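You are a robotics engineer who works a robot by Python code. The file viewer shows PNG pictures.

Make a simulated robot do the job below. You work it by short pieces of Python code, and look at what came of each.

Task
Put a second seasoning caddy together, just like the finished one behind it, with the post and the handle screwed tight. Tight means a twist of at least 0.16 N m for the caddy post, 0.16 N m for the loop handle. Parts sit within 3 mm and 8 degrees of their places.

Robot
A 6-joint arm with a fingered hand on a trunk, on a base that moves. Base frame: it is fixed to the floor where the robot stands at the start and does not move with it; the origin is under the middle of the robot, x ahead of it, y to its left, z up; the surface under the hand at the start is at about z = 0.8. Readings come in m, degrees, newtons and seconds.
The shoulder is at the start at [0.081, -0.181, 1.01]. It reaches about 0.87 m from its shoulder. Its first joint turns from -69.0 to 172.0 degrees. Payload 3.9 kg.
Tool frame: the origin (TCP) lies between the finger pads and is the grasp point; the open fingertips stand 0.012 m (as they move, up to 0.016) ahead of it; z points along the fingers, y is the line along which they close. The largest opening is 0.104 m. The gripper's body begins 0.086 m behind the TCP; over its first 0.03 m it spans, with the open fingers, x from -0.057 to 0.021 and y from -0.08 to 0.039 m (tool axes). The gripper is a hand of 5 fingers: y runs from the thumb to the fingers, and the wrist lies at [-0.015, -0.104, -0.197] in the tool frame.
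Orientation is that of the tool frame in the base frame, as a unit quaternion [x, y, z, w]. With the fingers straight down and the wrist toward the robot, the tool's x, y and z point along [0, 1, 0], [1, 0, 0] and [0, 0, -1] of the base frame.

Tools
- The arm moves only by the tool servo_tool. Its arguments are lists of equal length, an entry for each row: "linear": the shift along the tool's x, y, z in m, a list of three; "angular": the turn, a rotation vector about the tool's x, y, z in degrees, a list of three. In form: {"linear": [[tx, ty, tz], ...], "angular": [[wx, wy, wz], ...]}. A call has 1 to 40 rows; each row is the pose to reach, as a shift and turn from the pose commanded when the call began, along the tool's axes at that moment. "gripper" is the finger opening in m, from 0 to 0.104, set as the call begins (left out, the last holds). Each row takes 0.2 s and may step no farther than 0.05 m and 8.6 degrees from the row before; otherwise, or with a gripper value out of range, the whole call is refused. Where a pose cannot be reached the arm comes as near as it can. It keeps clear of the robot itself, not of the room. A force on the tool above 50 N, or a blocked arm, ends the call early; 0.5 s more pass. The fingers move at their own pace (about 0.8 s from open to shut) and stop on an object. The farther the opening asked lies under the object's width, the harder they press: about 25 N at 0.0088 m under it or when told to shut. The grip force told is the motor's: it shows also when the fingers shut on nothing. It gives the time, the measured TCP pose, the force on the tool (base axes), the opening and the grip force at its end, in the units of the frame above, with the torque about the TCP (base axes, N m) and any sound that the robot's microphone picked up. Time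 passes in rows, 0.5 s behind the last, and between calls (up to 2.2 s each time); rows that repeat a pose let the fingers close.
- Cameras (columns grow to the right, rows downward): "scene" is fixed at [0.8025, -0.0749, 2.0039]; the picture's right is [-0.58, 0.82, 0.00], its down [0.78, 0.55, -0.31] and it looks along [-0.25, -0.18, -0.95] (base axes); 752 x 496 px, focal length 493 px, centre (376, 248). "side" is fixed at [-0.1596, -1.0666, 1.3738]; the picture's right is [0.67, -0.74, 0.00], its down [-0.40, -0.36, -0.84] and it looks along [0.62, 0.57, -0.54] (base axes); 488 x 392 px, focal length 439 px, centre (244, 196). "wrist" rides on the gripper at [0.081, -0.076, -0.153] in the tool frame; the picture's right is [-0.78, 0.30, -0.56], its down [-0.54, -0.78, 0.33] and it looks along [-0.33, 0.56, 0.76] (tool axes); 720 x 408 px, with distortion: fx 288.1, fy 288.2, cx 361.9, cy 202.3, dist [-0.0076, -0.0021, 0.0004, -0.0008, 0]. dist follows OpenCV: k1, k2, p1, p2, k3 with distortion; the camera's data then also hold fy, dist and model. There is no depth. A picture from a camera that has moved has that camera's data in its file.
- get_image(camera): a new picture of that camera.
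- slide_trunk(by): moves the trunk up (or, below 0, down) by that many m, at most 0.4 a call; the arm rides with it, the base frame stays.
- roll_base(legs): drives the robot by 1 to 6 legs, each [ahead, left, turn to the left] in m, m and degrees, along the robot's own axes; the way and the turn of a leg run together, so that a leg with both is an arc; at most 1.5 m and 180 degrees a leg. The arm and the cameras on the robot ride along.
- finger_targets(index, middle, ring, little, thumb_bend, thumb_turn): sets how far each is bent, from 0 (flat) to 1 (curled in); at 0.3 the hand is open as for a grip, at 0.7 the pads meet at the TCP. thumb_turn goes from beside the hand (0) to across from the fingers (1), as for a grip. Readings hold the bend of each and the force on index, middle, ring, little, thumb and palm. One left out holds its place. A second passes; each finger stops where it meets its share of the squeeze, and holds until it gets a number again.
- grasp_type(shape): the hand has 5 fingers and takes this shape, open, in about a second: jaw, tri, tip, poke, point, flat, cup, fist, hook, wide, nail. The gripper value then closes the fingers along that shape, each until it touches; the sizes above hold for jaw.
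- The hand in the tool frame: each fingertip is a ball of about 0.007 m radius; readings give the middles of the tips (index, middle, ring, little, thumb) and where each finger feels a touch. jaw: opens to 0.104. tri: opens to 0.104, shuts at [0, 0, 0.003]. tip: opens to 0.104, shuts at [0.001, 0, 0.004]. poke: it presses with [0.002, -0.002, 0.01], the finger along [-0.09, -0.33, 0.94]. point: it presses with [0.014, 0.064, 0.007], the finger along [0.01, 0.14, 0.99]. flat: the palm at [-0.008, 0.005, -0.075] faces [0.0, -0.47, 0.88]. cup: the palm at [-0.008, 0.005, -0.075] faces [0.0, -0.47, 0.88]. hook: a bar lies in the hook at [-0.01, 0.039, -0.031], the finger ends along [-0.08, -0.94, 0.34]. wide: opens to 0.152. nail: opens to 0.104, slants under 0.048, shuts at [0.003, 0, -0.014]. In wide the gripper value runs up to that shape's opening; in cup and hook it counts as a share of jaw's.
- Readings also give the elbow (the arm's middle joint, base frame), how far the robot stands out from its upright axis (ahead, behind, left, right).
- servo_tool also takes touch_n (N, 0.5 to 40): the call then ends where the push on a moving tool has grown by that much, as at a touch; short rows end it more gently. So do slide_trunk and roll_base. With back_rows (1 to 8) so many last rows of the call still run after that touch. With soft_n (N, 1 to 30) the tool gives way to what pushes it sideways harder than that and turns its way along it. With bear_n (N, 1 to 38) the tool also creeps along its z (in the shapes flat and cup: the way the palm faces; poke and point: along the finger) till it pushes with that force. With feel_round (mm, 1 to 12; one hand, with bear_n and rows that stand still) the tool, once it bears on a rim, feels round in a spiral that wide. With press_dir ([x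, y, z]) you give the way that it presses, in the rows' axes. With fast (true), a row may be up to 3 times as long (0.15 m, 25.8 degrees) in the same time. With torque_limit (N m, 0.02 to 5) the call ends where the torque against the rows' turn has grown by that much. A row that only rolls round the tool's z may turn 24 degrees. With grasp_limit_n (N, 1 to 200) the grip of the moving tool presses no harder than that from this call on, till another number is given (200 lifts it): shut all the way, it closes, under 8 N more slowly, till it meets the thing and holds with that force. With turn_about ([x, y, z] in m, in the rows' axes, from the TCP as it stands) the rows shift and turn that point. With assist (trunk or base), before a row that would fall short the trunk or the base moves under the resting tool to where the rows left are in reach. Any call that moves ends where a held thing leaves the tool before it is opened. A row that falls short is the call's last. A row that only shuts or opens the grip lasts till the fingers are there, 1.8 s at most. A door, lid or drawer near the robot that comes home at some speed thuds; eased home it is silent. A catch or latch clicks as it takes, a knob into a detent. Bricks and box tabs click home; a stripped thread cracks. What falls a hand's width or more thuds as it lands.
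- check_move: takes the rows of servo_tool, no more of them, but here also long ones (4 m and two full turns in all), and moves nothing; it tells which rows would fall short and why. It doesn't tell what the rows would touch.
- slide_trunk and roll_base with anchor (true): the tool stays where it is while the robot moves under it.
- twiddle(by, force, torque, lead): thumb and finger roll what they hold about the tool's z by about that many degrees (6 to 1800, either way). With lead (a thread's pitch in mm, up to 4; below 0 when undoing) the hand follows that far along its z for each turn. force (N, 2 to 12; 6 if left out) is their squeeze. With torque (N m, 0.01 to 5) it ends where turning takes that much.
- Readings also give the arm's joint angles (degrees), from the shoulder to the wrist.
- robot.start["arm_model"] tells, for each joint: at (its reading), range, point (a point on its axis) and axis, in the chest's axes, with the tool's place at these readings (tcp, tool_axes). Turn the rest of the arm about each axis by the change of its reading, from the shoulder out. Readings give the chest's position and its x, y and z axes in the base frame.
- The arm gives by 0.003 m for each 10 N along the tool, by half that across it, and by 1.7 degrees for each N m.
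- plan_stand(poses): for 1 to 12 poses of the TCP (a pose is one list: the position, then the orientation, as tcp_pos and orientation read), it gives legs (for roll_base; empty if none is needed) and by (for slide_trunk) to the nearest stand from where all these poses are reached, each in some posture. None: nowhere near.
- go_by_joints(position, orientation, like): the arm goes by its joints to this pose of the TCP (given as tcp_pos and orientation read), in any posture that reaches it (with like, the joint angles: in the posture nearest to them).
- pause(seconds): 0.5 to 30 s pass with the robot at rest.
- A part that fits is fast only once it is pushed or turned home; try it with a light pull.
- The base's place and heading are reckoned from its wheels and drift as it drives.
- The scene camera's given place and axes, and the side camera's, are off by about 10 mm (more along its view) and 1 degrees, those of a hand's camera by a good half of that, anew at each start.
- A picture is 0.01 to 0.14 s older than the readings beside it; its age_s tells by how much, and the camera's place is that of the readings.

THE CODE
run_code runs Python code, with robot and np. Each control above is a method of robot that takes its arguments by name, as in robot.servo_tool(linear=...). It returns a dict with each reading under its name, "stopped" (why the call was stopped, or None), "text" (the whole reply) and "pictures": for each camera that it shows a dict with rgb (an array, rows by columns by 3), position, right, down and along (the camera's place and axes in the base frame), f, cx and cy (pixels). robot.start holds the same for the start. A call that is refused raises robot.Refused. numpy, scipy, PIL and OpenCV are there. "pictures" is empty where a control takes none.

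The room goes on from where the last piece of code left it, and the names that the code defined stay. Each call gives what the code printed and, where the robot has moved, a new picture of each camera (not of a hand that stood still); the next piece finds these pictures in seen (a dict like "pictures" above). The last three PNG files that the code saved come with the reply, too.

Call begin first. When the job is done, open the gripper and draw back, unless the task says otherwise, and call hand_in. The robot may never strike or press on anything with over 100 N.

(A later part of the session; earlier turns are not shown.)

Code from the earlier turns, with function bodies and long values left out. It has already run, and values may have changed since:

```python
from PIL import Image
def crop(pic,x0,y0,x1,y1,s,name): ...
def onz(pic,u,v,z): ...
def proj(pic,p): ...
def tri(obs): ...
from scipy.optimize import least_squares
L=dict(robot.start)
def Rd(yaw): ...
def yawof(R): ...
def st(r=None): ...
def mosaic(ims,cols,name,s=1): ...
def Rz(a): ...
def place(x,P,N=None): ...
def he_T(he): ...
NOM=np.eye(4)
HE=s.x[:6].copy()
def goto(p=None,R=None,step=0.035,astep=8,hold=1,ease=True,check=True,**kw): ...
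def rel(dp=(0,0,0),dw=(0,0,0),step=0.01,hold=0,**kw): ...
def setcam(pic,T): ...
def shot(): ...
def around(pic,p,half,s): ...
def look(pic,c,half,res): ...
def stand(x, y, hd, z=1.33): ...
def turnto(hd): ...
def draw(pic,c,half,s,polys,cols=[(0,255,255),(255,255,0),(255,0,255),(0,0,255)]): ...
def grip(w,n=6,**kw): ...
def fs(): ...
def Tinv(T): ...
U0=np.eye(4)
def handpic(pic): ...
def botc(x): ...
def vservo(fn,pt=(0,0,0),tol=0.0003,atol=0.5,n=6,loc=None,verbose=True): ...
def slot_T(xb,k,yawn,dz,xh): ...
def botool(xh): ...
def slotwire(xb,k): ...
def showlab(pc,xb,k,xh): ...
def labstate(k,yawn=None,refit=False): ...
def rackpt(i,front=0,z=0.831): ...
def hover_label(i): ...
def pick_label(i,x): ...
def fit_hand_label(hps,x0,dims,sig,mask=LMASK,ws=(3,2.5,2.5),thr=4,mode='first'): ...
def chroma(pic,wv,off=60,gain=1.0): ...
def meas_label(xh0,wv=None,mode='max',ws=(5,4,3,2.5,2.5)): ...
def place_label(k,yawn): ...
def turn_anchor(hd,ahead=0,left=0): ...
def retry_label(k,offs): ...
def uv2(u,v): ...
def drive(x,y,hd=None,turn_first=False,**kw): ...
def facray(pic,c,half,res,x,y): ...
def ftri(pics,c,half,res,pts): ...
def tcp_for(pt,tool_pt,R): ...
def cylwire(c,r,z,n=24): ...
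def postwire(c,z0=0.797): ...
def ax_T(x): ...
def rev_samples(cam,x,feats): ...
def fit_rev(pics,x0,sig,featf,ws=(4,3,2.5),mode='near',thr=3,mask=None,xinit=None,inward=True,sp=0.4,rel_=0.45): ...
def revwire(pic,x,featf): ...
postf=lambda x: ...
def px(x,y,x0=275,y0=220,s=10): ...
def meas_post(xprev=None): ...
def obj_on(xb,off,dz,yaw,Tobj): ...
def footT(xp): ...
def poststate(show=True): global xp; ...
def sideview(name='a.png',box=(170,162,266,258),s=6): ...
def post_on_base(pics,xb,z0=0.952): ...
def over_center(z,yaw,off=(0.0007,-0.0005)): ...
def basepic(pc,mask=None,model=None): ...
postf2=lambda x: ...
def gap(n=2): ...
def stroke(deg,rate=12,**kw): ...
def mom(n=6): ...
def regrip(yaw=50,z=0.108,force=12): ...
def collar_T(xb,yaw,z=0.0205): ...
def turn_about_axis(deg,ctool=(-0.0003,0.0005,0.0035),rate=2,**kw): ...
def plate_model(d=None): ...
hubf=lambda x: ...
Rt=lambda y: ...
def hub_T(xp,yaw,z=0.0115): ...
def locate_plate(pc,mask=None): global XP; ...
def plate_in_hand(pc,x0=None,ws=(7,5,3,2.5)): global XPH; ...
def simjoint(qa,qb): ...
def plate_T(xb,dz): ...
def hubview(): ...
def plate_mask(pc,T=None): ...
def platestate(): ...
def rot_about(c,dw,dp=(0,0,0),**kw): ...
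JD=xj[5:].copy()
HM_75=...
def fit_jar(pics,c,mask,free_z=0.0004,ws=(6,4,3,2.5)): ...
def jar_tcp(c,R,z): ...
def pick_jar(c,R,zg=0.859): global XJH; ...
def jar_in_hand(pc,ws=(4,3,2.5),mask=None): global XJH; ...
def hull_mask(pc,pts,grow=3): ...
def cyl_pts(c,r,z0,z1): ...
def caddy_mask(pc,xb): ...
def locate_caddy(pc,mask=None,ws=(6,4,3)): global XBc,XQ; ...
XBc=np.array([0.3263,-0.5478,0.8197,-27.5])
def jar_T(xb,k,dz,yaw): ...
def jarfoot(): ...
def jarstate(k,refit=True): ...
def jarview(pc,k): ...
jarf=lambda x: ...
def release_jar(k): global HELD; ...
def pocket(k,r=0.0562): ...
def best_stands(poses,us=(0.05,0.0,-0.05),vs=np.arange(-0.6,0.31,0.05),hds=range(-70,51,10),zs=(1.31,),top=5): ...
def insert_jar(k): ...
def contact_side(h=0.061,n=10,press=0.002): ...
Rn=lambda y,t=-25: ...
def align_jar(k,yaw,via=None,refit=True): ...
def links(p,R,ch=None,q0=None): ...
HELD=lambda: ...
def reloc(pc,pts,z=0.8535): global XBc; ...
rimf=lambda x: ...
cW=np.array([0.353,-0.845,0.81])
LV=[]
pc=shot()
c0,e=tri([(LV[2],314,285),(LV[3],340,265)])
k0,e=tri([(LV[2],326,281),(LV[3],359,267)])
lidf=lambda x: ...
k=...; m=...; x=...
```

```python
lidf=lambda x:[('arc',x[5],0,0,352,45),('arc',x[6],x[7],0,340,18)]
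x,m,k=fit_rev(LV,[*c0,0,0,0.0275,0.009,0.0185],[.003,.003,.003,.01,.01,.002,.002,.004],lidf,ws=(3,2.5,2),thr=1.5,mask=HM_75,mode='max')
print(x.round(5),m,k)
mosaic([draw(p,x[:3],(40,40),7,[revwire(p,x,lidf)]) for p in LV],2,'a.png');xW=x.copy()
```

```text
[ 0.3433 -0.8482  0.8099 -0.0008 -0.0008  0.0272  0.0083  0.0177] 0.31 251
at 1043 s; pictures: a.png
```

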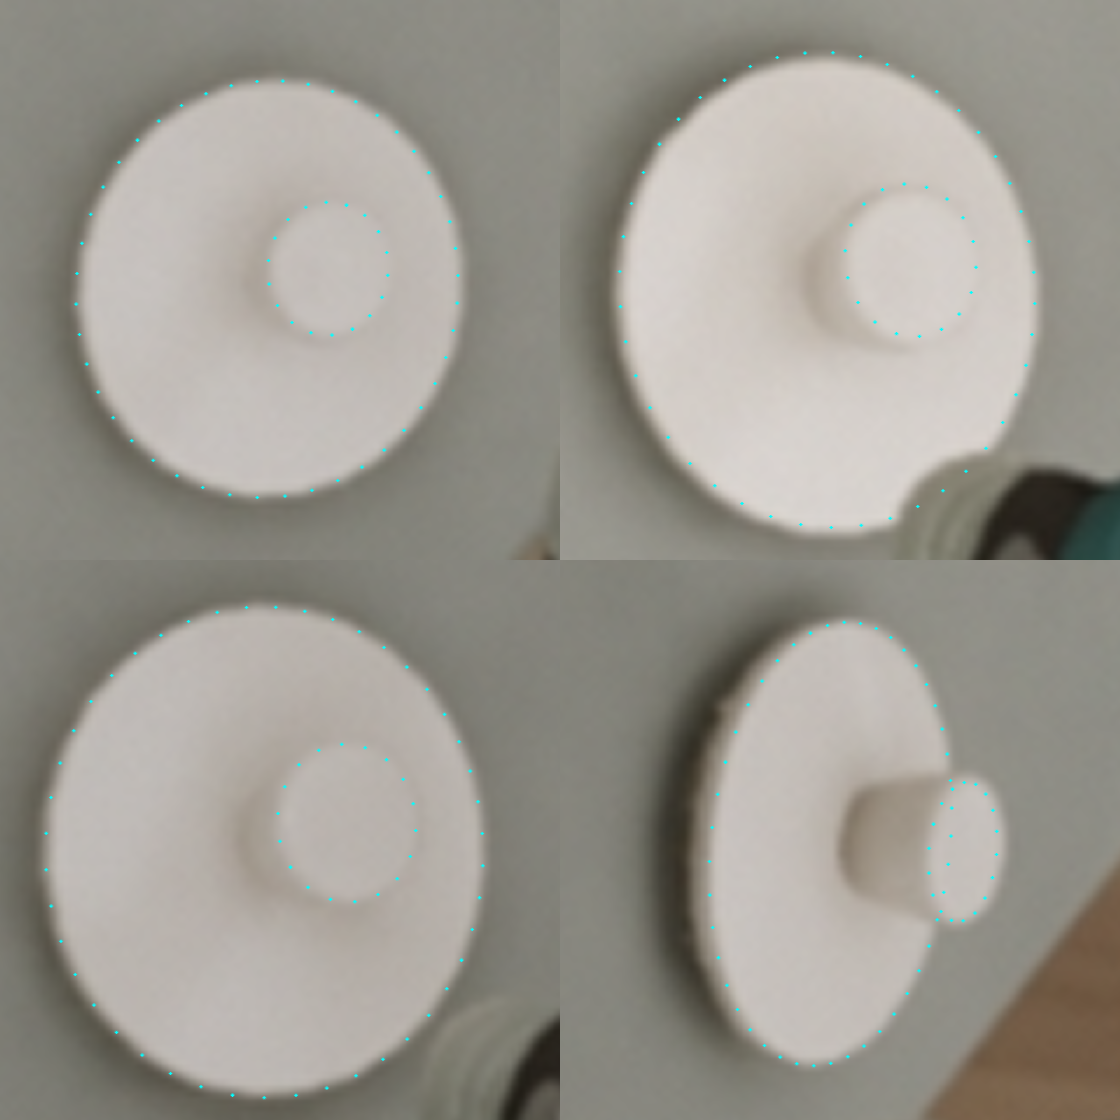

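```python
LD=[0.0273,0.0085,0.018]
grip(0.036,n=5);print(np.array(L['fingertips'])*1000)
def lid_tcp(c,R,dz):return np.array([c[0],c[1],c[2]+dz])-R@[0.0003,0.0005,0.0035]
goto(lid_tcp(xW,Rd(0),0.035),Rd(0),step=0.012);pc=shot();print(np.array(L['fingertips'])*1000)
Image.fromarray(draw(pc,xW[:3],(90,80),5,[revwire(pc,xW,lidf)])).save('a.png');sideview('b.png',(310,240,410,340),6)
```

```text
[[  8.9  24.4   3.9]
 [ -8.   25.    4.6]
 [-23.5  -6.9 -54.5]
 [-35.8  -7.6 -61.7]
 [ -0.1 -26.3   3.1]]
[[  8.9  24.4   3.9]
 [ -8.   25.    4.6]
 [-23.5  -6.9 -54.5]
 [-35.8  -7.6 -61.7]
 [ -0.1 -26.3   3.1]]
at 1046 s; pictures: scene, wrist, side, a.png, b.png
```

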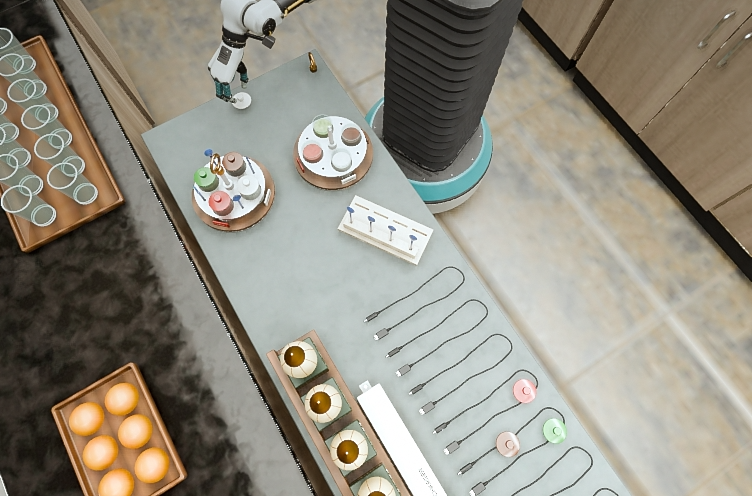

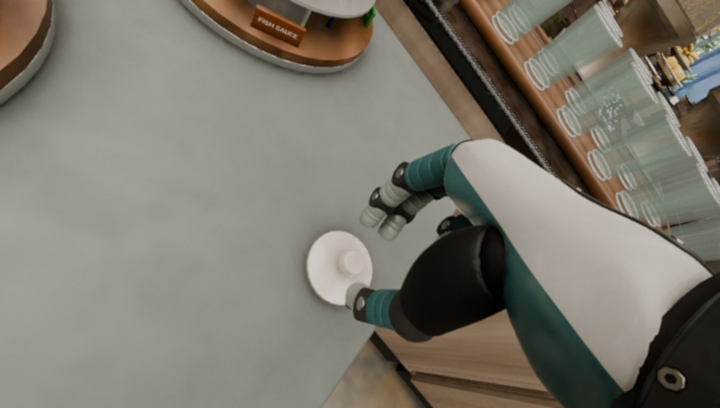

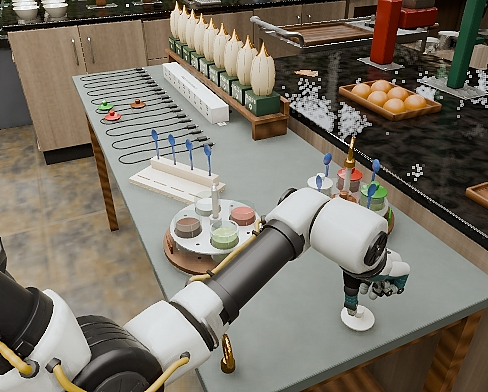

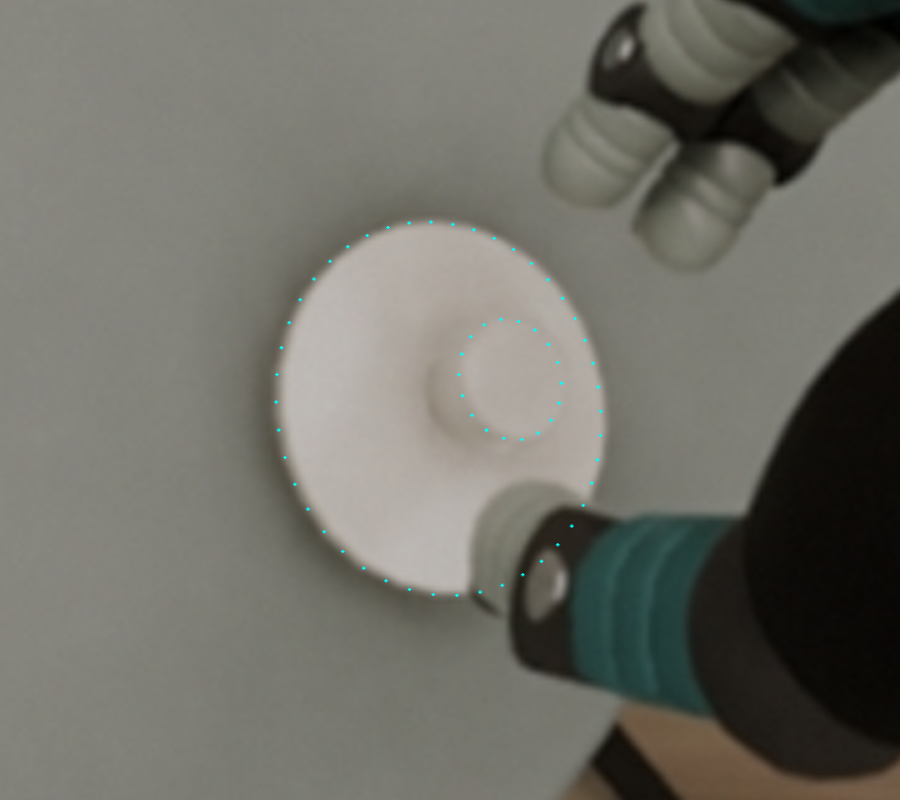

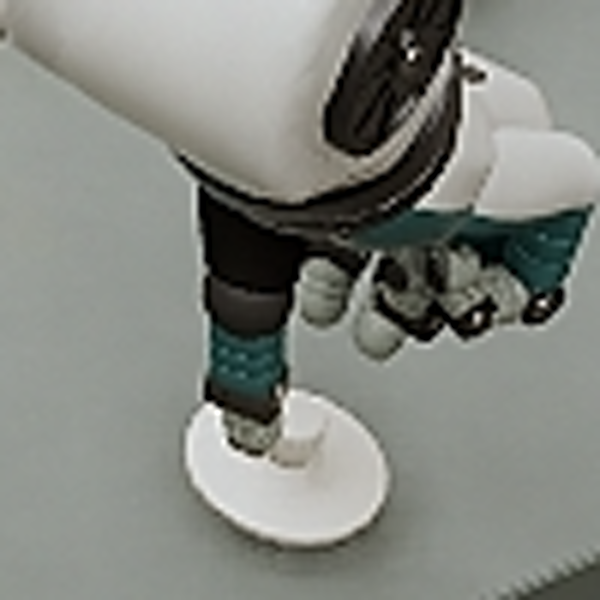

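```python
def fmask(tips=None):
    tips=np.array(L['fingertips']) if tips is None else tips
    hp=setcam(shot_cache,NOM@he_T(HE));m=HM_75.copy()
    sph=np.array([[np.cos(a)*np.cos(b),np.sin(a)*np.cos(b),np.sin(b)] for a in np.linspace(0,6.28,12) for b in np.linspace(-1.5,1.5,7)])
    for i,t in enumerate(tips):
        if t[2]<-0.03:continue
        s=-1 if i==4 else 1
        k1=t+[0,s*0.010,-0.012];k2=np.array([t[0],s*max(0.035,abs(t[1])+0.012),-0.035])
        m|=hull_mask(hp,np.r_[t+sph*0.0075,k1+sph*0.0095],1)|hull_mask(hp,np.r_[k1+sph*0.0095,k2+sph*0.011],1)
    return m
shot_cache=pc
def fit_lid(pics,c,mask,sz=0.0006,ws=(5,3,2.5),st_=0.01,x0=None,mode='max'):
    return fit_rev(pics,[*c[:3],0,0,*LD] if x0 is None else x0,[.01,.01,sz,st_,st_,1e-5,1e-5,1e-5],lidf,ws=ws,thr=1.5,mask=mask,mode=mode)
x,m,k=fit_lid([pc],xW,fmask());print(x,m,k)
r=goto(lid_tcp(x,Rd(0),0.0115),Rd(0),step=0.005,touch_n=2)
for i in range(3):
    pc=shot();x,m,k=fit_lid([pc],x,fmask());e=lid_tcp(x,Rd(0),0.0115)-pc['T'][:3,3];print(x[:3],'err',e*1000,m,k)
    if np.linalg.norm(e)<0.0008 or i==2:break
    rel(e,hold=1)
a=draw(pc,x[:3],(60,60),5,[revwire(pc,x,lidf)]);XLH=Tinv(pc['T'])@ax_T(x)
grip(0.024,n=3);grip(0.0,n=9,grasp_limit_n=6);fs()
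rel([0,0,0.02],step=0.004,hold=1);fs()
def lid_in_hand(pc,ws=(4,3,2.5),mode='max'):
    global XLH
    hp=handpic(pc);T=U0@XLH;n=T[:3,2];x0=[*T[:3,3],-np.degrees(n[1]),np.degrees(n[0]),*LD]
    x,m,k=fit_rev([hp],x0,[.002,.002,.001,4,4]+[1e-5]*3,lidf,ws=ws,thr=1.5,mask=fmask(),mode=mode)
    XLH=Tinv(U0)@ax_T(x);print('lid in hand',(x[:3]*1000).round(2),x[3:5].round(2),m,k)
    return draw(hp,[0,0,-0.012],(60,60),5,[revwire(hp,x,lidf)])
pc=shot();b=lid_in_hand(pc);b=lid_in_hand(pc,ws=(2.5,));mosaic([a,b],2,'a.png')
im=pc['rgb'].copy();im[fmask()]//=2;crop(im,280,150,480,350,3,'b.png')
```

```text
[ 0.3437 -0.849   0.8096 -0.0001  0.0002  0.0273  0.0085  0.018 ] 0.18 55
[ 0.3436 -0.8487  0.8103] err [-0.5367 -1.4013  1.3351] 0.27 44
[ 0.3434 -0.8498  0.8103] err [ 0.0386 -0.0634 -0.6002] 0.22 46
w 0.0098 g 6.0 ff [3.8, 3.1, 0.0, 0.0, 6.4, 0.1] tips [[9.8, 11.5, 3.6], [-7.8, 11.8, 3.7], [-0.2, -14.1, 3.2]] F [0.4, -0.3, 0.3] M [0.03, -0.03, 0.02]
w 0.0098 g 6.2 ff [3.5, 2.9, 0.0, 0.1, 6.3, 0.1] tips [[9.8, 11.5, 3.6], [-7.8, 11.8, 3.7], [-0.2, -14.1, 3.2]] F [0.6, 0.2, -0.5] M [0.0, 0.0, 0.0]
lid in hand [ -0.42  -0.77 -17.06] [-2.7   0.12] 0.22 32
lid in hand [ -1.36  -0.16 -15.26] [-1.5  0.9] 0.22 34
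at 1054 s; pictures: scene, wrist, side, a.png, b.png
```

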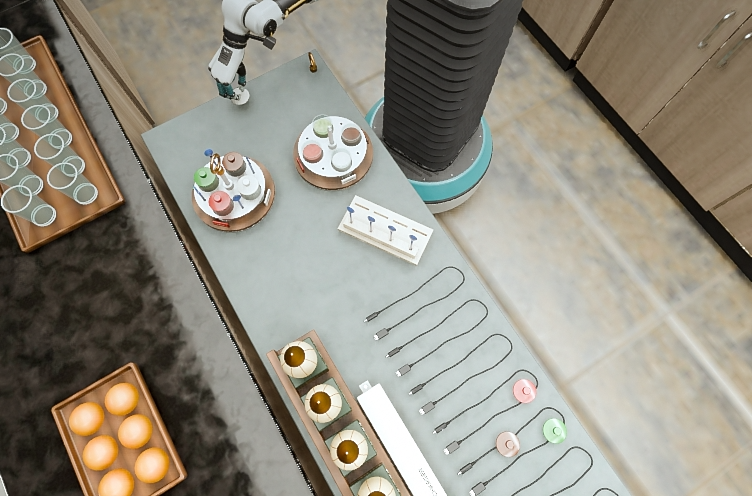

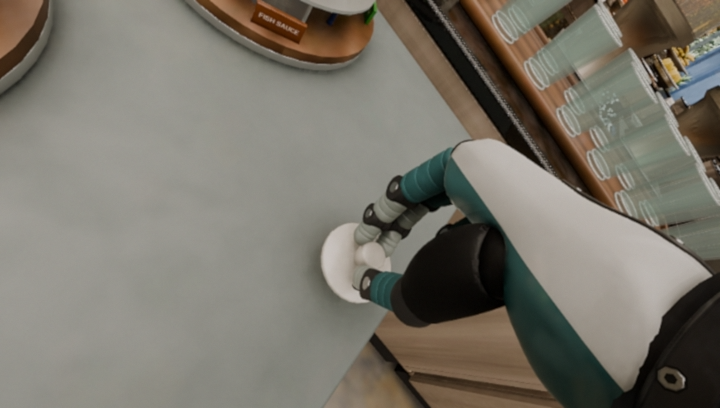

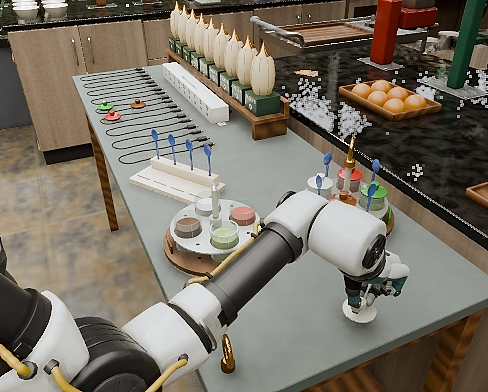

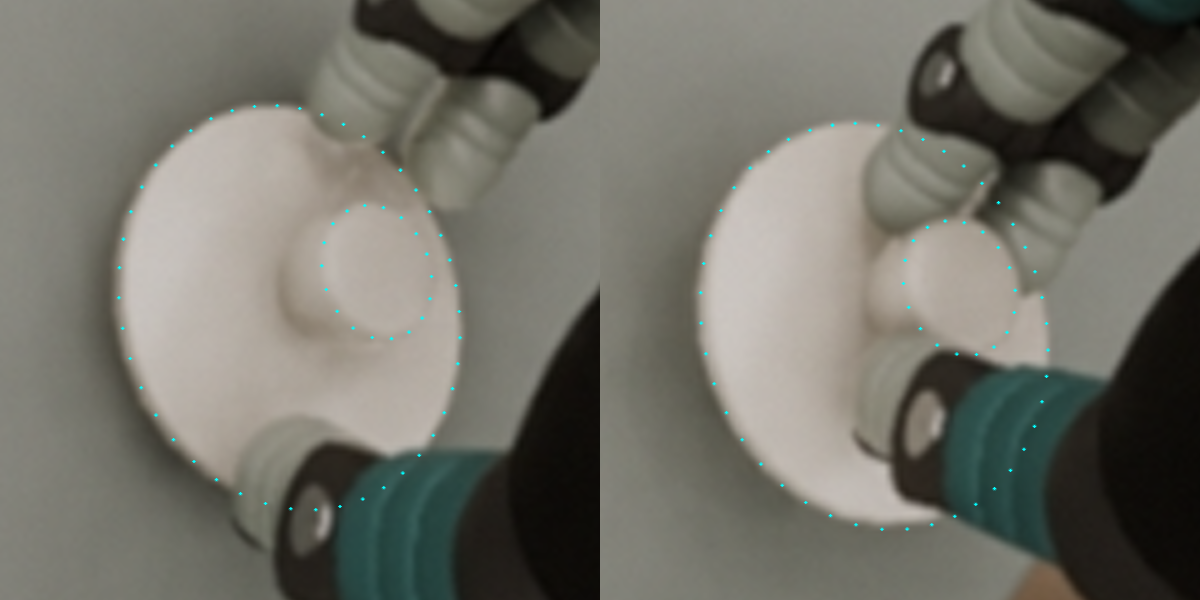

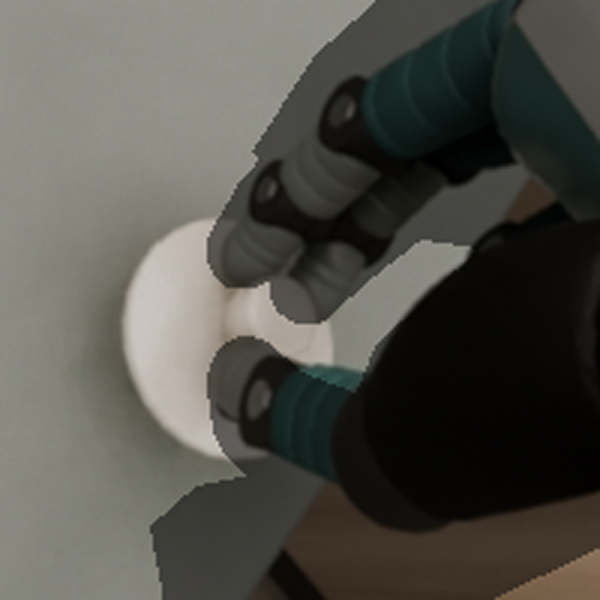

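```python
p1=pocket(1);print(p1)
for yw in (10,20,30):
    print(yw,best_stands([(np.r_[p1[:2],0.90],Rd(yw)),(np.r_[p1[:2],1.02],Rd(yw))],top=3))
print(links(np.r_[p1[:2],0.90],Rd(20),stand(*uv2(0,-0.55),20,1.304)))
```

```text
[ 0.3549 -0.4839  0.8197]
10 [(np.float64(23.8), -0.05, np.float64(-0.1), -10, 1.31, [22.0, 31.0, 0.0, 109.0, 42.0, -90.0, -6.0]), (np.float64(23.7), -0.05, np.float64(0.0), -20, 1.31, [33.0, 28.0, 0.0, 94.0, 45.0, -91.0, -23.0]), (np.float64(23.1), 0.0, np.float64(0.15), -30, 1.31, [42.0, 32.0, 0.0, 75.0, 54.0, -92.0, -41.0])]
20 [(np.float64(21.9), -0.05, np.float64(-0.55), 40, 1.31, [14.0, 33.0, 0.0, 115.0, 19.0, -92.0, 29.0]), (np.float64(21.5), -0.05, np.float64(-0.1), -10, 1.31, [23.0, 33.0, 0.0, 106.0, 50.0, -90.0, -15.0]), (np.float64(21.2), -0.05, np.float64(0.0), -20, 1.31, [35.0, 29.0, 0.0, 89.0, 52.0, -94.0, -33.0])]
30 [(np.float64(22.7), -0.05, np.float64(-0.6), 40, 1.31, [23.0, 26.0, 0.0, 106.0, 19.0, -91.0, 15.0]), (np.float64(22.1), -0.05, np.float64(-0.5), 30, 1.31, [19.0, 26.0, 0.0, 114.0, 25.0, -93.0, 10.0]), (np.float64(22.0), -0.05, np.float64(-0.4), 20, 1.31, [16.0, 29.0, 0.0, 118.0, 33.0, -92.0, 6.0])]
(array([ 20., -10.,   0.,  94., -10., -76.,  -1.]), array([[-0.162, -0.61 ,  1.305],
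       [-0.139, -0.675,  1.305],
       [-0.031, -0.576,  1.007],
       [ 0.062, -0.538,  1.017],
       [ 0.262, -0.534,  1.097],
       [ 0.293, -0.522,  1.053]]))
at 1054 s; pictures: none, as the robot has not moved
```

```python
LIDMASK=fmask();CURMASK=LIDMASK
HELD=lambda:cyl_pts((0,0),.0275,-.01,0.004)@XLH[:3,:3].T+XLH[:3,3]
def lid_T(c,z,yaw):
    TJ=np.eye(4);TJ[:3,3]=[c[0],c[1],z];TJ[:3,:3]=Rz(yaw)
    Rt_=TJ[:3,:3]@XLH[:3,:3].T;TJ[:3,:3]=Rz(2*yaw-yawof(Rt_))
    return TJ@Tinv(XLH)
goto([0.35,-0.80,1.05],Rd(0),step=0.02)
drive(*uv2(-0.05,-0.5),30);st()
Td=lid_T(pocket(1),0.98,22);goto(Td[:3,3],Td[:3,:3],step=0.02,astep=6);st();fs()
pc=shot()
def showplate(pc,name='a.png'):Image.fromarray(draw(pc,XBc[:3]+[0,0,.03],(120,100),4,[place(np.r_[XBc[:2],XBc[2]+.0338,XBc[3]],plate_model()[0])])).save(name)
showplate(pc)
```

```text
odo [-0.2337, -0.4448, 30.2] uv [-0.0448 -0.5005]
p [ 0.3901 -0.4216  1.051 ] yaw 29.7 z [ 0.006  0.003 -1.   ] F [0.0, 0.3, -1.4] M [0.02, -0.01, 0.0] w 0.0109 g 6.3 q [33.1, 12.4, 0.0, 103.9, 12.1, -99.0, 3.2]
p [ 0.3548 -0.4846  0.9951] yaw 22.3 z [-0.     0.032 -0.999] F [1.0, 0.0, 0.1] M [0.02, 0.0, 0.02] w 0.0109 g 6.0 q [15.9, 22.7, 0.0, 114.7, 17.3, -91.5, 16.4]
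w 0.0109 g 6.0 ff [3.7, 2.7, 0.0, 0.0, 5.8, 0.0] tips [[9.8, 11.5, 3.6], [-7.6, 11.2, 3.7], [-0.2, -14.1, 3.2]] F [1.0, 0.0, 0.1] M [0.02, 0.0, 0.02]
at 1061 s; pictures: scene, wrist, side, a.png
```

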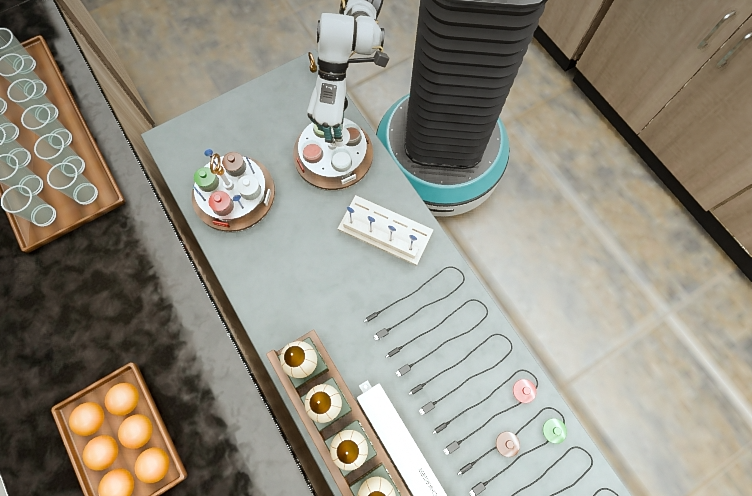

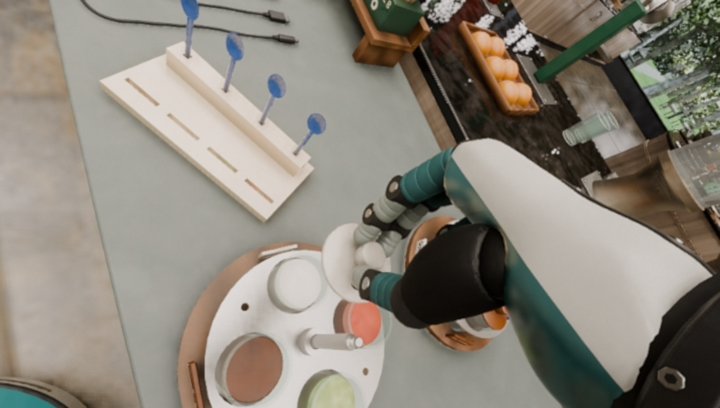

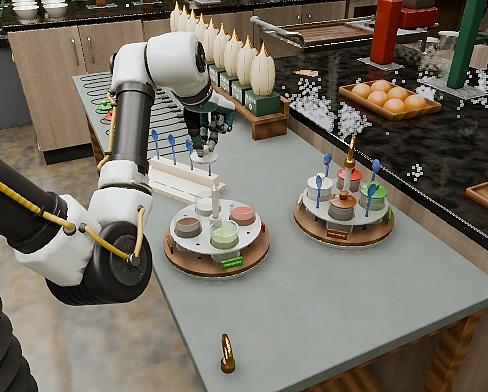

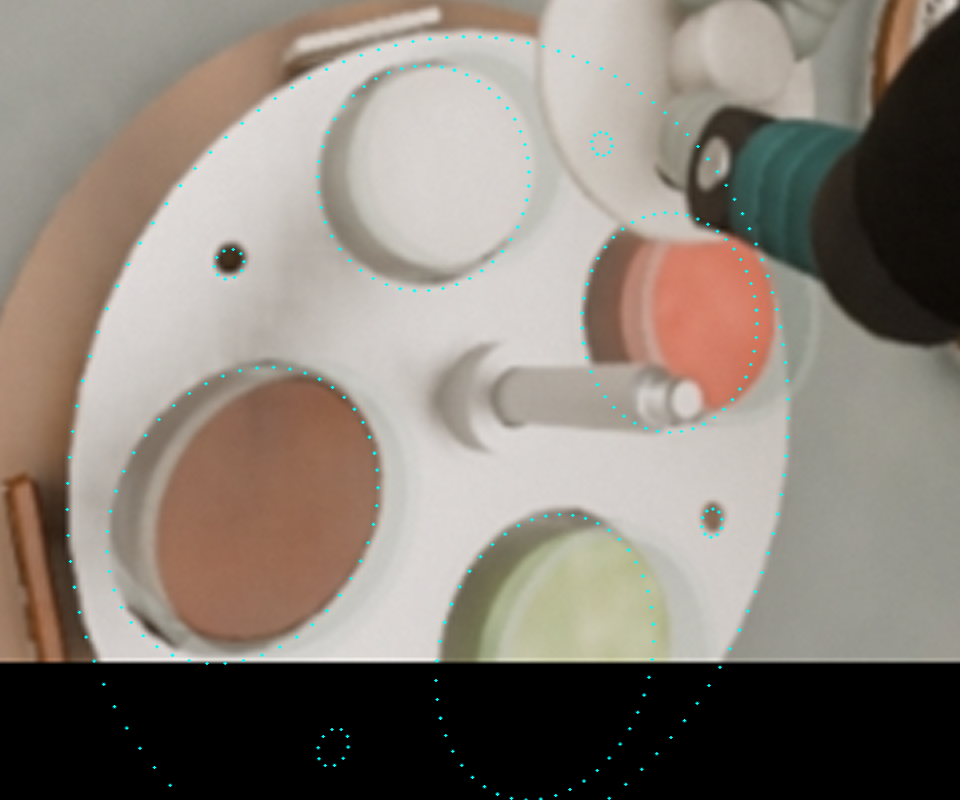

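```python
ZR=0.8825
rimf=lambda x:[('arc',x[5],0,0,345,24),('arc',x[6],0,0,345,24),('arc',x[7],-x[8],0,345,36)]
def held_mask(pc):
    return hull_mask(pc,HELD()@pc['T'][:3,:3].T+pc['T'][:3,3],2) if HELD is not None else np.zeros((408,720),bool)
def jar_off(pc,k):
    xb,m,n=locate_caddy(pc,CURMASK);p=place(xb,(Rz(90*k)@[0.0562,0,0])[None])[0]
    mk=CURMASK|held_mask(pc)|hull_mask(pc,place(xb,cyl_pts((0,0),.006,.05,.127)),3)
    x,m2,n2=fit_rev([pc],[p[0],p[1],ZR+xb[2]-0.8197,0,0,*JD],[.002,.002,.0001,.01,.01]+[1e-5]*6,rimf,ws=(3,2),thr=1.2,mask=mk,rel_=0.3)
    o=Rz(xb[3]).T@(x[:3]-p);print('caddy',xb,round(m,2),n,'jar off',(o[:2]*1000).round(2),m2,n2)
    return o*[1,1,0],draw(pc,x[:3],(50,50),5,[revwire(pc,x,rimf)])
o1,a=jar_off(pc,1)
Td=lid_T(pocket(1),0.96,22);goto(Td[:3,3],Td[:3,:3],step=0.01)
pc=shot();o2,b=jar_off(pc,1);c=lid_in_hand(pc,ws=(2.5,));mosaic([a,b,c[50:550,50:550]],3,'a.png')
```

```text
caddy [  0.3304  -0.533    0.8204 -27.4852] 0.09 62 jar off [-1.1  -0.37] 0.26 61
caddy [  0.3295  -0.5334   0.8207 -27.5058] 0.08 59 jar off [-1.1  -0.32] 0.19 54
lid in hand [ -1.39  -0.39 -15.26] [-0.83  1.35] 0.55 33
at 1062 s; pictures: scene, wrist, side, a.png
```

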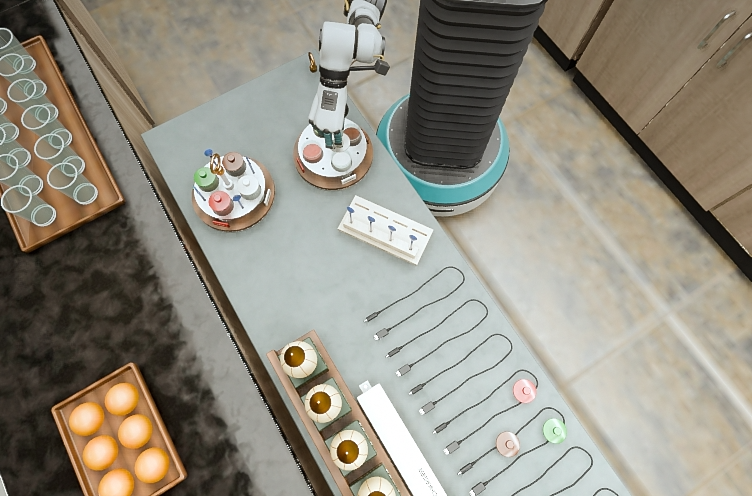

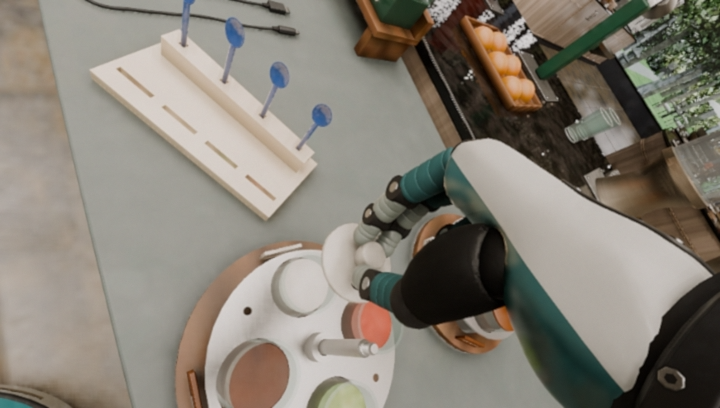

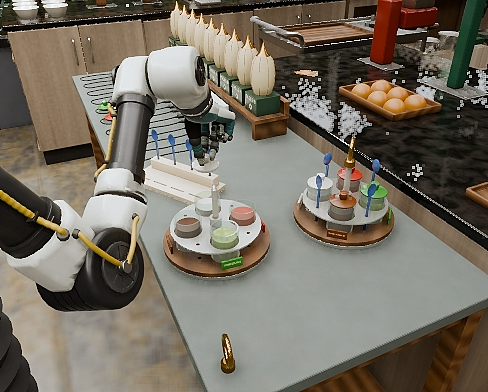

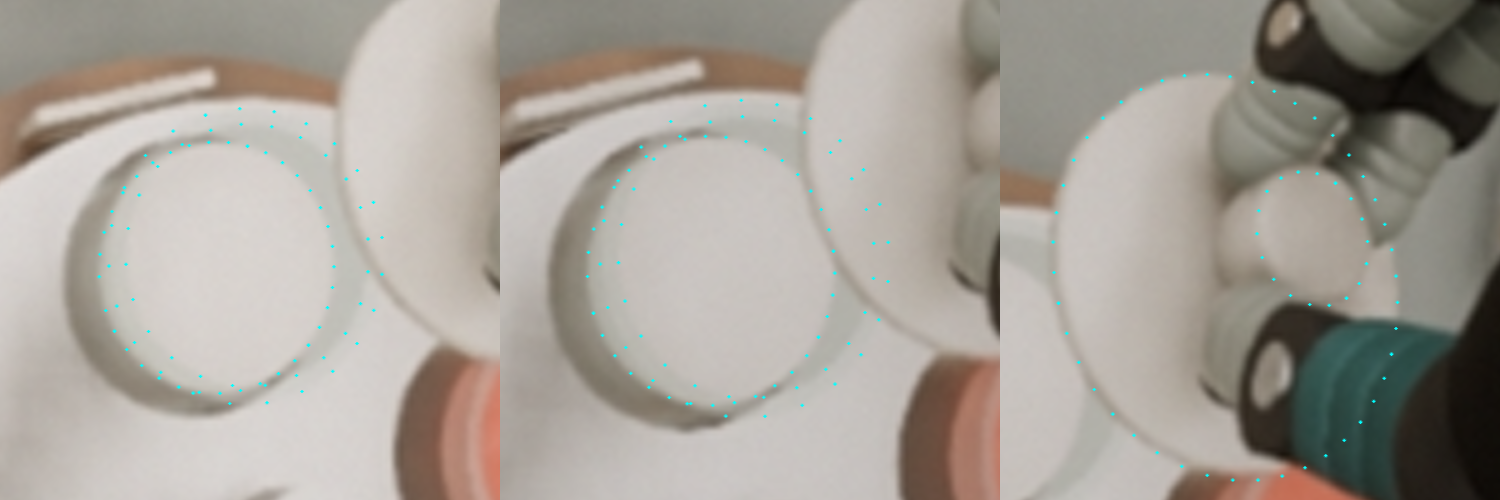

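```python
JOFF={1:np.array([-0.0011,-0.0002,0])}
def lid_goal(xb,k,dz,yaw):
    c=place(xb,(Rz(90*k)@[0.0562,0,0]+JOFF[k])[None])[0]
    return lid_T(c,xb[2]+(ZR-0.8197)+0.003+dz,yaw)
def lidstate(k,name=None):
    pc=shot();xb,m,n=locate_caddy(pc,CURMASK);T=pc['T']@XLH;c=place(xb,(Rz(90*k)@[0.0562,0,0]+JOFF[k])[None])[0];c[2]=xb[2]+ZR-0.8197
    e=T[:3,3]-c-[0,0,0.003];print('lid-seat mm',(e*1000).round(2),'tilt',np.degrees(T[:2,2]).round(2),'F',L['contact_force'],'fit',xb,round(m,2),n)
    ring=np.array([[0.027*np.cos(a),0.027*np.sin(a),0] for a in np.linspace(0,6.28,50)])
    im=draw(pc,c,(60,60),5,[ring*(0.0273/0.027)@T[:3,:3].T+T[:3,3],ring+c])
    if name:Image.fromarray(im).save(name)
    return e,im
Td=lid_goal(XBc,1,0.025,22);r=goto(Td[:3,3],Td[:3,:3],step=0.008,touch_n=2)
e,a=lidstate(1)
pc,xb,e=vservo(lambda xb:lid_goal(xb,1,0.010,22),XLH[:3,3],tol=0.0004,n=6,loc=locate_caddy)
e,b=lidstate(1);mosaic([a,b],2,'a.png');sideview('b.png')
```

```text
lid-seat mm [-0.45 -0.61 24.24] tilt [0.33 0.  ] F [0.2, 0.6, 0.0] fit [  0.3304  -0.5328   0.8193 -27.5275] 0.08 59
 err mm [  0.46   0.6  -14.28] deg [ 0.   -0.33 -0.2 ] fit 0.09 59
 err mm [-0.49  0.2  -0.05] deg [ 0.02 -0.16 -0.19] fit 0.10 58
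 err mm [ 0.56 -0.25 -0.36] deg [ 0.01 -0.18 -0.17] fit 0.09 58
 err mm [ 0.1  -0.36  0.51] deg [ 0.02 -0.19 -0.15] fit 0.11 56
lid-seat mm [-0.1   0.39  9.49] tilt [0.19 0.02] F [0.8, -1.5, -1.1] fit [  0.3294  -0.5335   0.8208 -27.5455] 0.09 58
at 1067 s; pictures: scene, wrist, side, a.png, b.png
```

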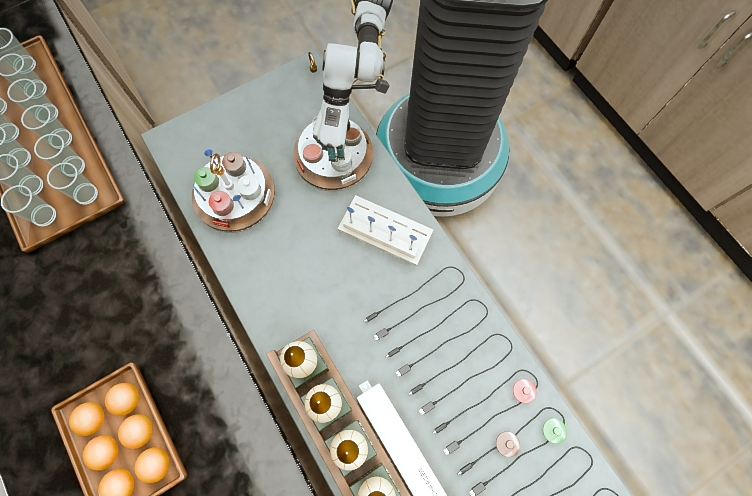

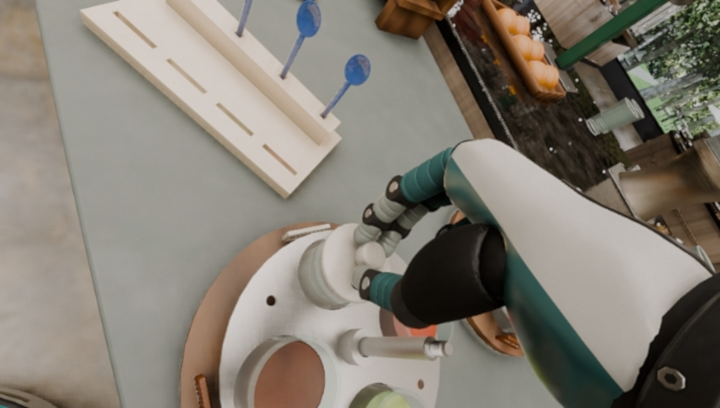

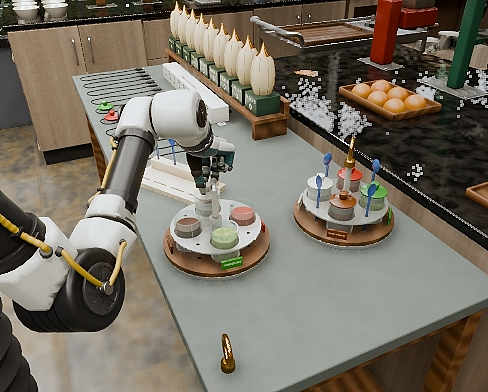

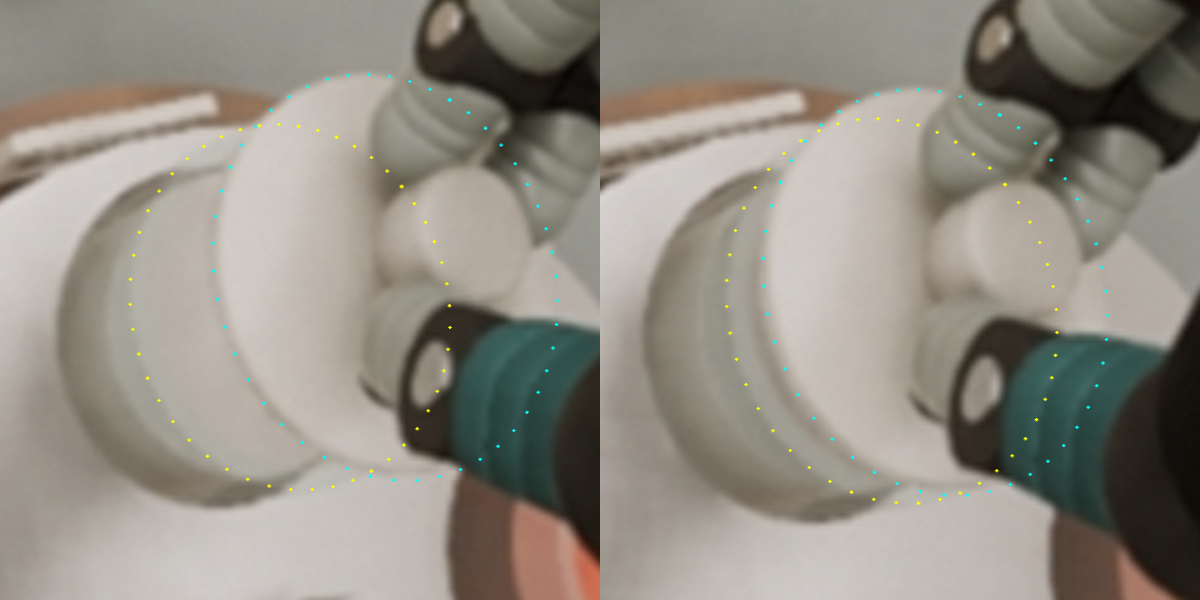

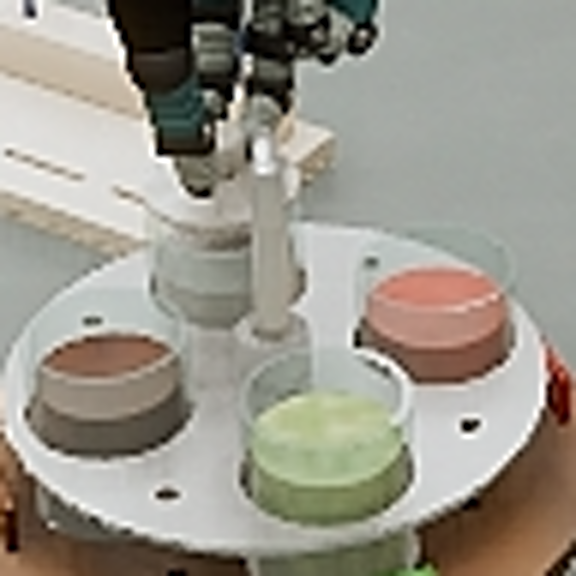

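```python
pc=shot();hp=handpic(pc);T=U0@XLH;n=T[:3,2];x0=[*T[:3,3],-np.degrees(n[1]),np.degrees(n[0]),*LD];print(np.round(x0,4))
Image.fromarray(draw(hp,[0,0,-0.012],(50,50),10,[revwire(hp,x0,lidf)])).save('a.png'); print(around(hp,[0,0,-0.012],(50,50),10)[1]); fs()
```

```text
[-0.0014 -0.0004 -0.0153 -0.8329  1.3482  0.0273  0.0085  0.018 ]
(311, 208, 10)
w 0.0109 g 6.2 ff [3.8, 2.8, 0.1, 0.0, 5.8, 0.1] tips [[9.8, 11.5, 3.6], [-7.6, 11.2, 3.7], [-0.2, -14.1, 3.2]] F [0.8, -1.5, -1.1] M [0.03, -0.01, -0.01]
at 1067 s; pictures: a.png
```

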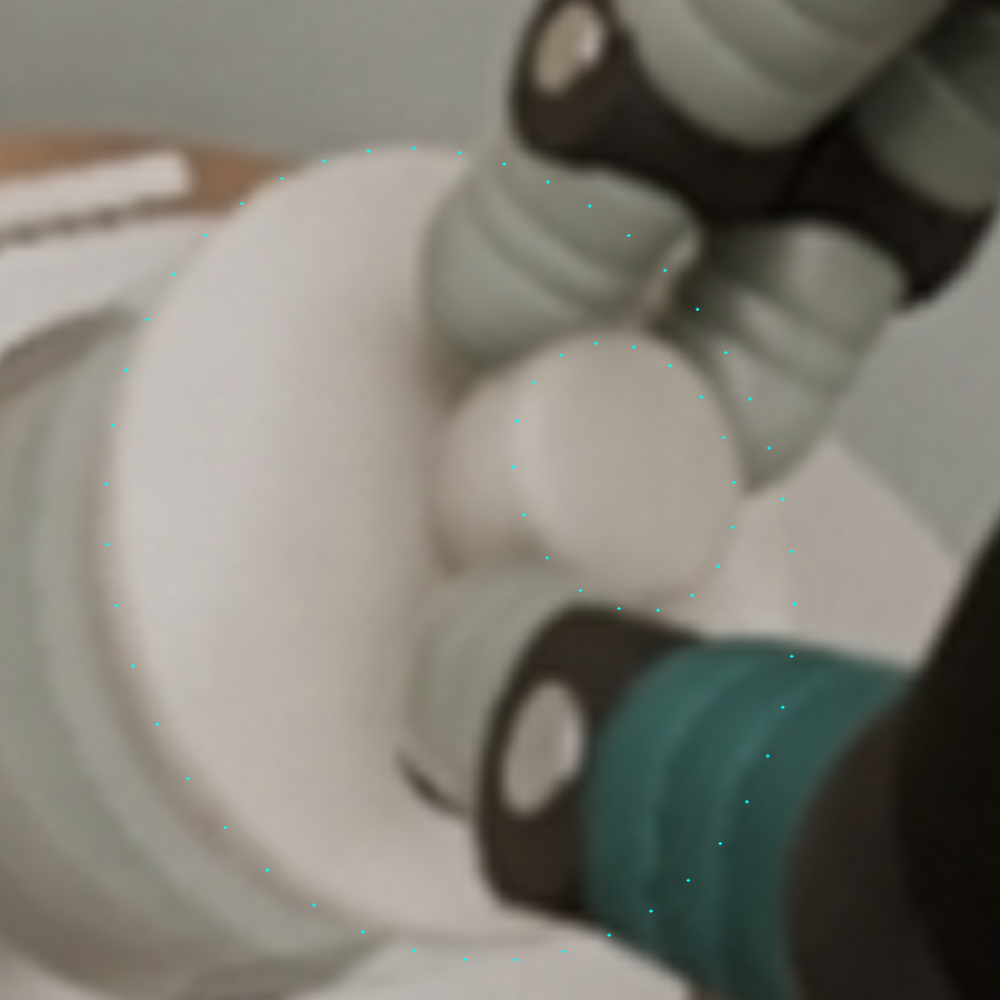

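```python
def cdist(pic,T,r,z,pts):
    a=np.linspace(0,2*np.pi,361);Pw=np.c_[r*np.cos(a),r*np.sin(a),0*a+z]@T[:3,:3].T+T[:3,3];uv=proj(pic,Pw)
    d=np.linalg.norm(pts[:,None]-uv[None,:-1],axis=2);j=d.argmin(1);t=uv[j+1]-uv[j];t/=np.linalg.norm(t,axis=1,keepdims=True)
    w=pts-uv[j];return w[:,0]*t[:,1]-w[:,1]*t[:,0]
A=np.array([(415,146),(320,165),(245,215),(175,290),(130,390),(112,500),(125,620),(160,720),(225,815),(300,880),(400,928),(480,938),(785,540),(793,600)])/10+[311,208]
B=np.array([(600,330),(690,355),(738,450),(728,550),(680,598),(600,595),(535,520),(520,440)])/10+[311,208]
for sz in (0.0005,0.003):
    f=lambda x:np.r_[cdist(hp,ax_T(x),0.0273,0,A)/0.4,cdist(hp,ax_T(x),0.0087,0.018,B)/0.6,(x[2]+0.0152)/sz]
    s=least_squares(f,x0[:5],x_scale=[1e-3]*3+[1,1]);print((s.x[:3]*1000).round(2),s.x[3:].round(2),s.fun.round(1))
    if sz==0.0005:xl=s.x
```

```text
[ -0.49  -1.01 -16.11] [-0.53  1.92] [ 0.1  1.   2.7  1.6  0.7 -0.6 -1.4 -1.9 -1.2 -0.   1.4  3.   1.4  0.4 -0.6 -1.8 -0.4  0.2  0.2 -0.3  0.2  0.5 -1.8]
[  0.04  -1.52 -17.26] [-0.66  1.39] [-0.2  0.6  2.2  1.2  0.4 -0.8 -1.5 -2.  -1.4 -0.3  0.8  2.3  1.1 -0.1 -1.  -2.4 -1.  -0.3  0.1  0.1  0.8  0.9 -0.7]
at 1067 s; pictures: none, as the robot has not moved
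```

```python
XLH=Tinv(U0)@ax_T(xl)
pc,xb,e=vservo(lambda xb:lid_goal(xb,1,0.009,22),XLH[:3,3],tol=0.0004,atol=0.8,n=5,loc=locate_caddy)
e,a=lidstate(1)
r=rel([0,0,-0.012],step=0.001,touch_n=2);e,b=lidstate(1);fs();mosaic([a,b],2,'a.png');sideview('b.png')
```

```text
err mm [-1.03 -0.16  0.33] deg [-0.05 -0.83 -0.16] fit 0.09 58
 err mm [ 0.04 -0.11  0.89] deg [ 0.05 -0.11 -0.18] fit 0.09 59
lid-seat mm [-0.03  0.1   8.1 ] tilt [0.11 0.05] F [0.2, 0.1, -1.0] fit [  0.3298  -0.5329   0.8204 -27.476 ] 0.1 58
STOPPED: stopped in row 12: the force on the tool changed by as much as was asked; the commanded pose now lies on the row's line, as far along as the tool got
lid-seat mm [ 0.48  0.38 -1.11] tilt [0.28 0.12] F [0.4, -0.8, -0.1] fit [  0.3296  -0.5335   0.8204 -27.4072] 0.13 56
w 0.0109 g 5.2 ff [3.1, 1.7, 0.1, 0.0, 5.4, 0.0] tips [[9.8, 11.5, 3.6], [-10.5, 11.4, 3.9], [-0.2, -14.1, 3.2]] F [0.4, -0.8, -0.1] M [0.02, -0.01, -0.01]
at 1072 s; pictures: scene, wrist, side, a.png, b.png
```

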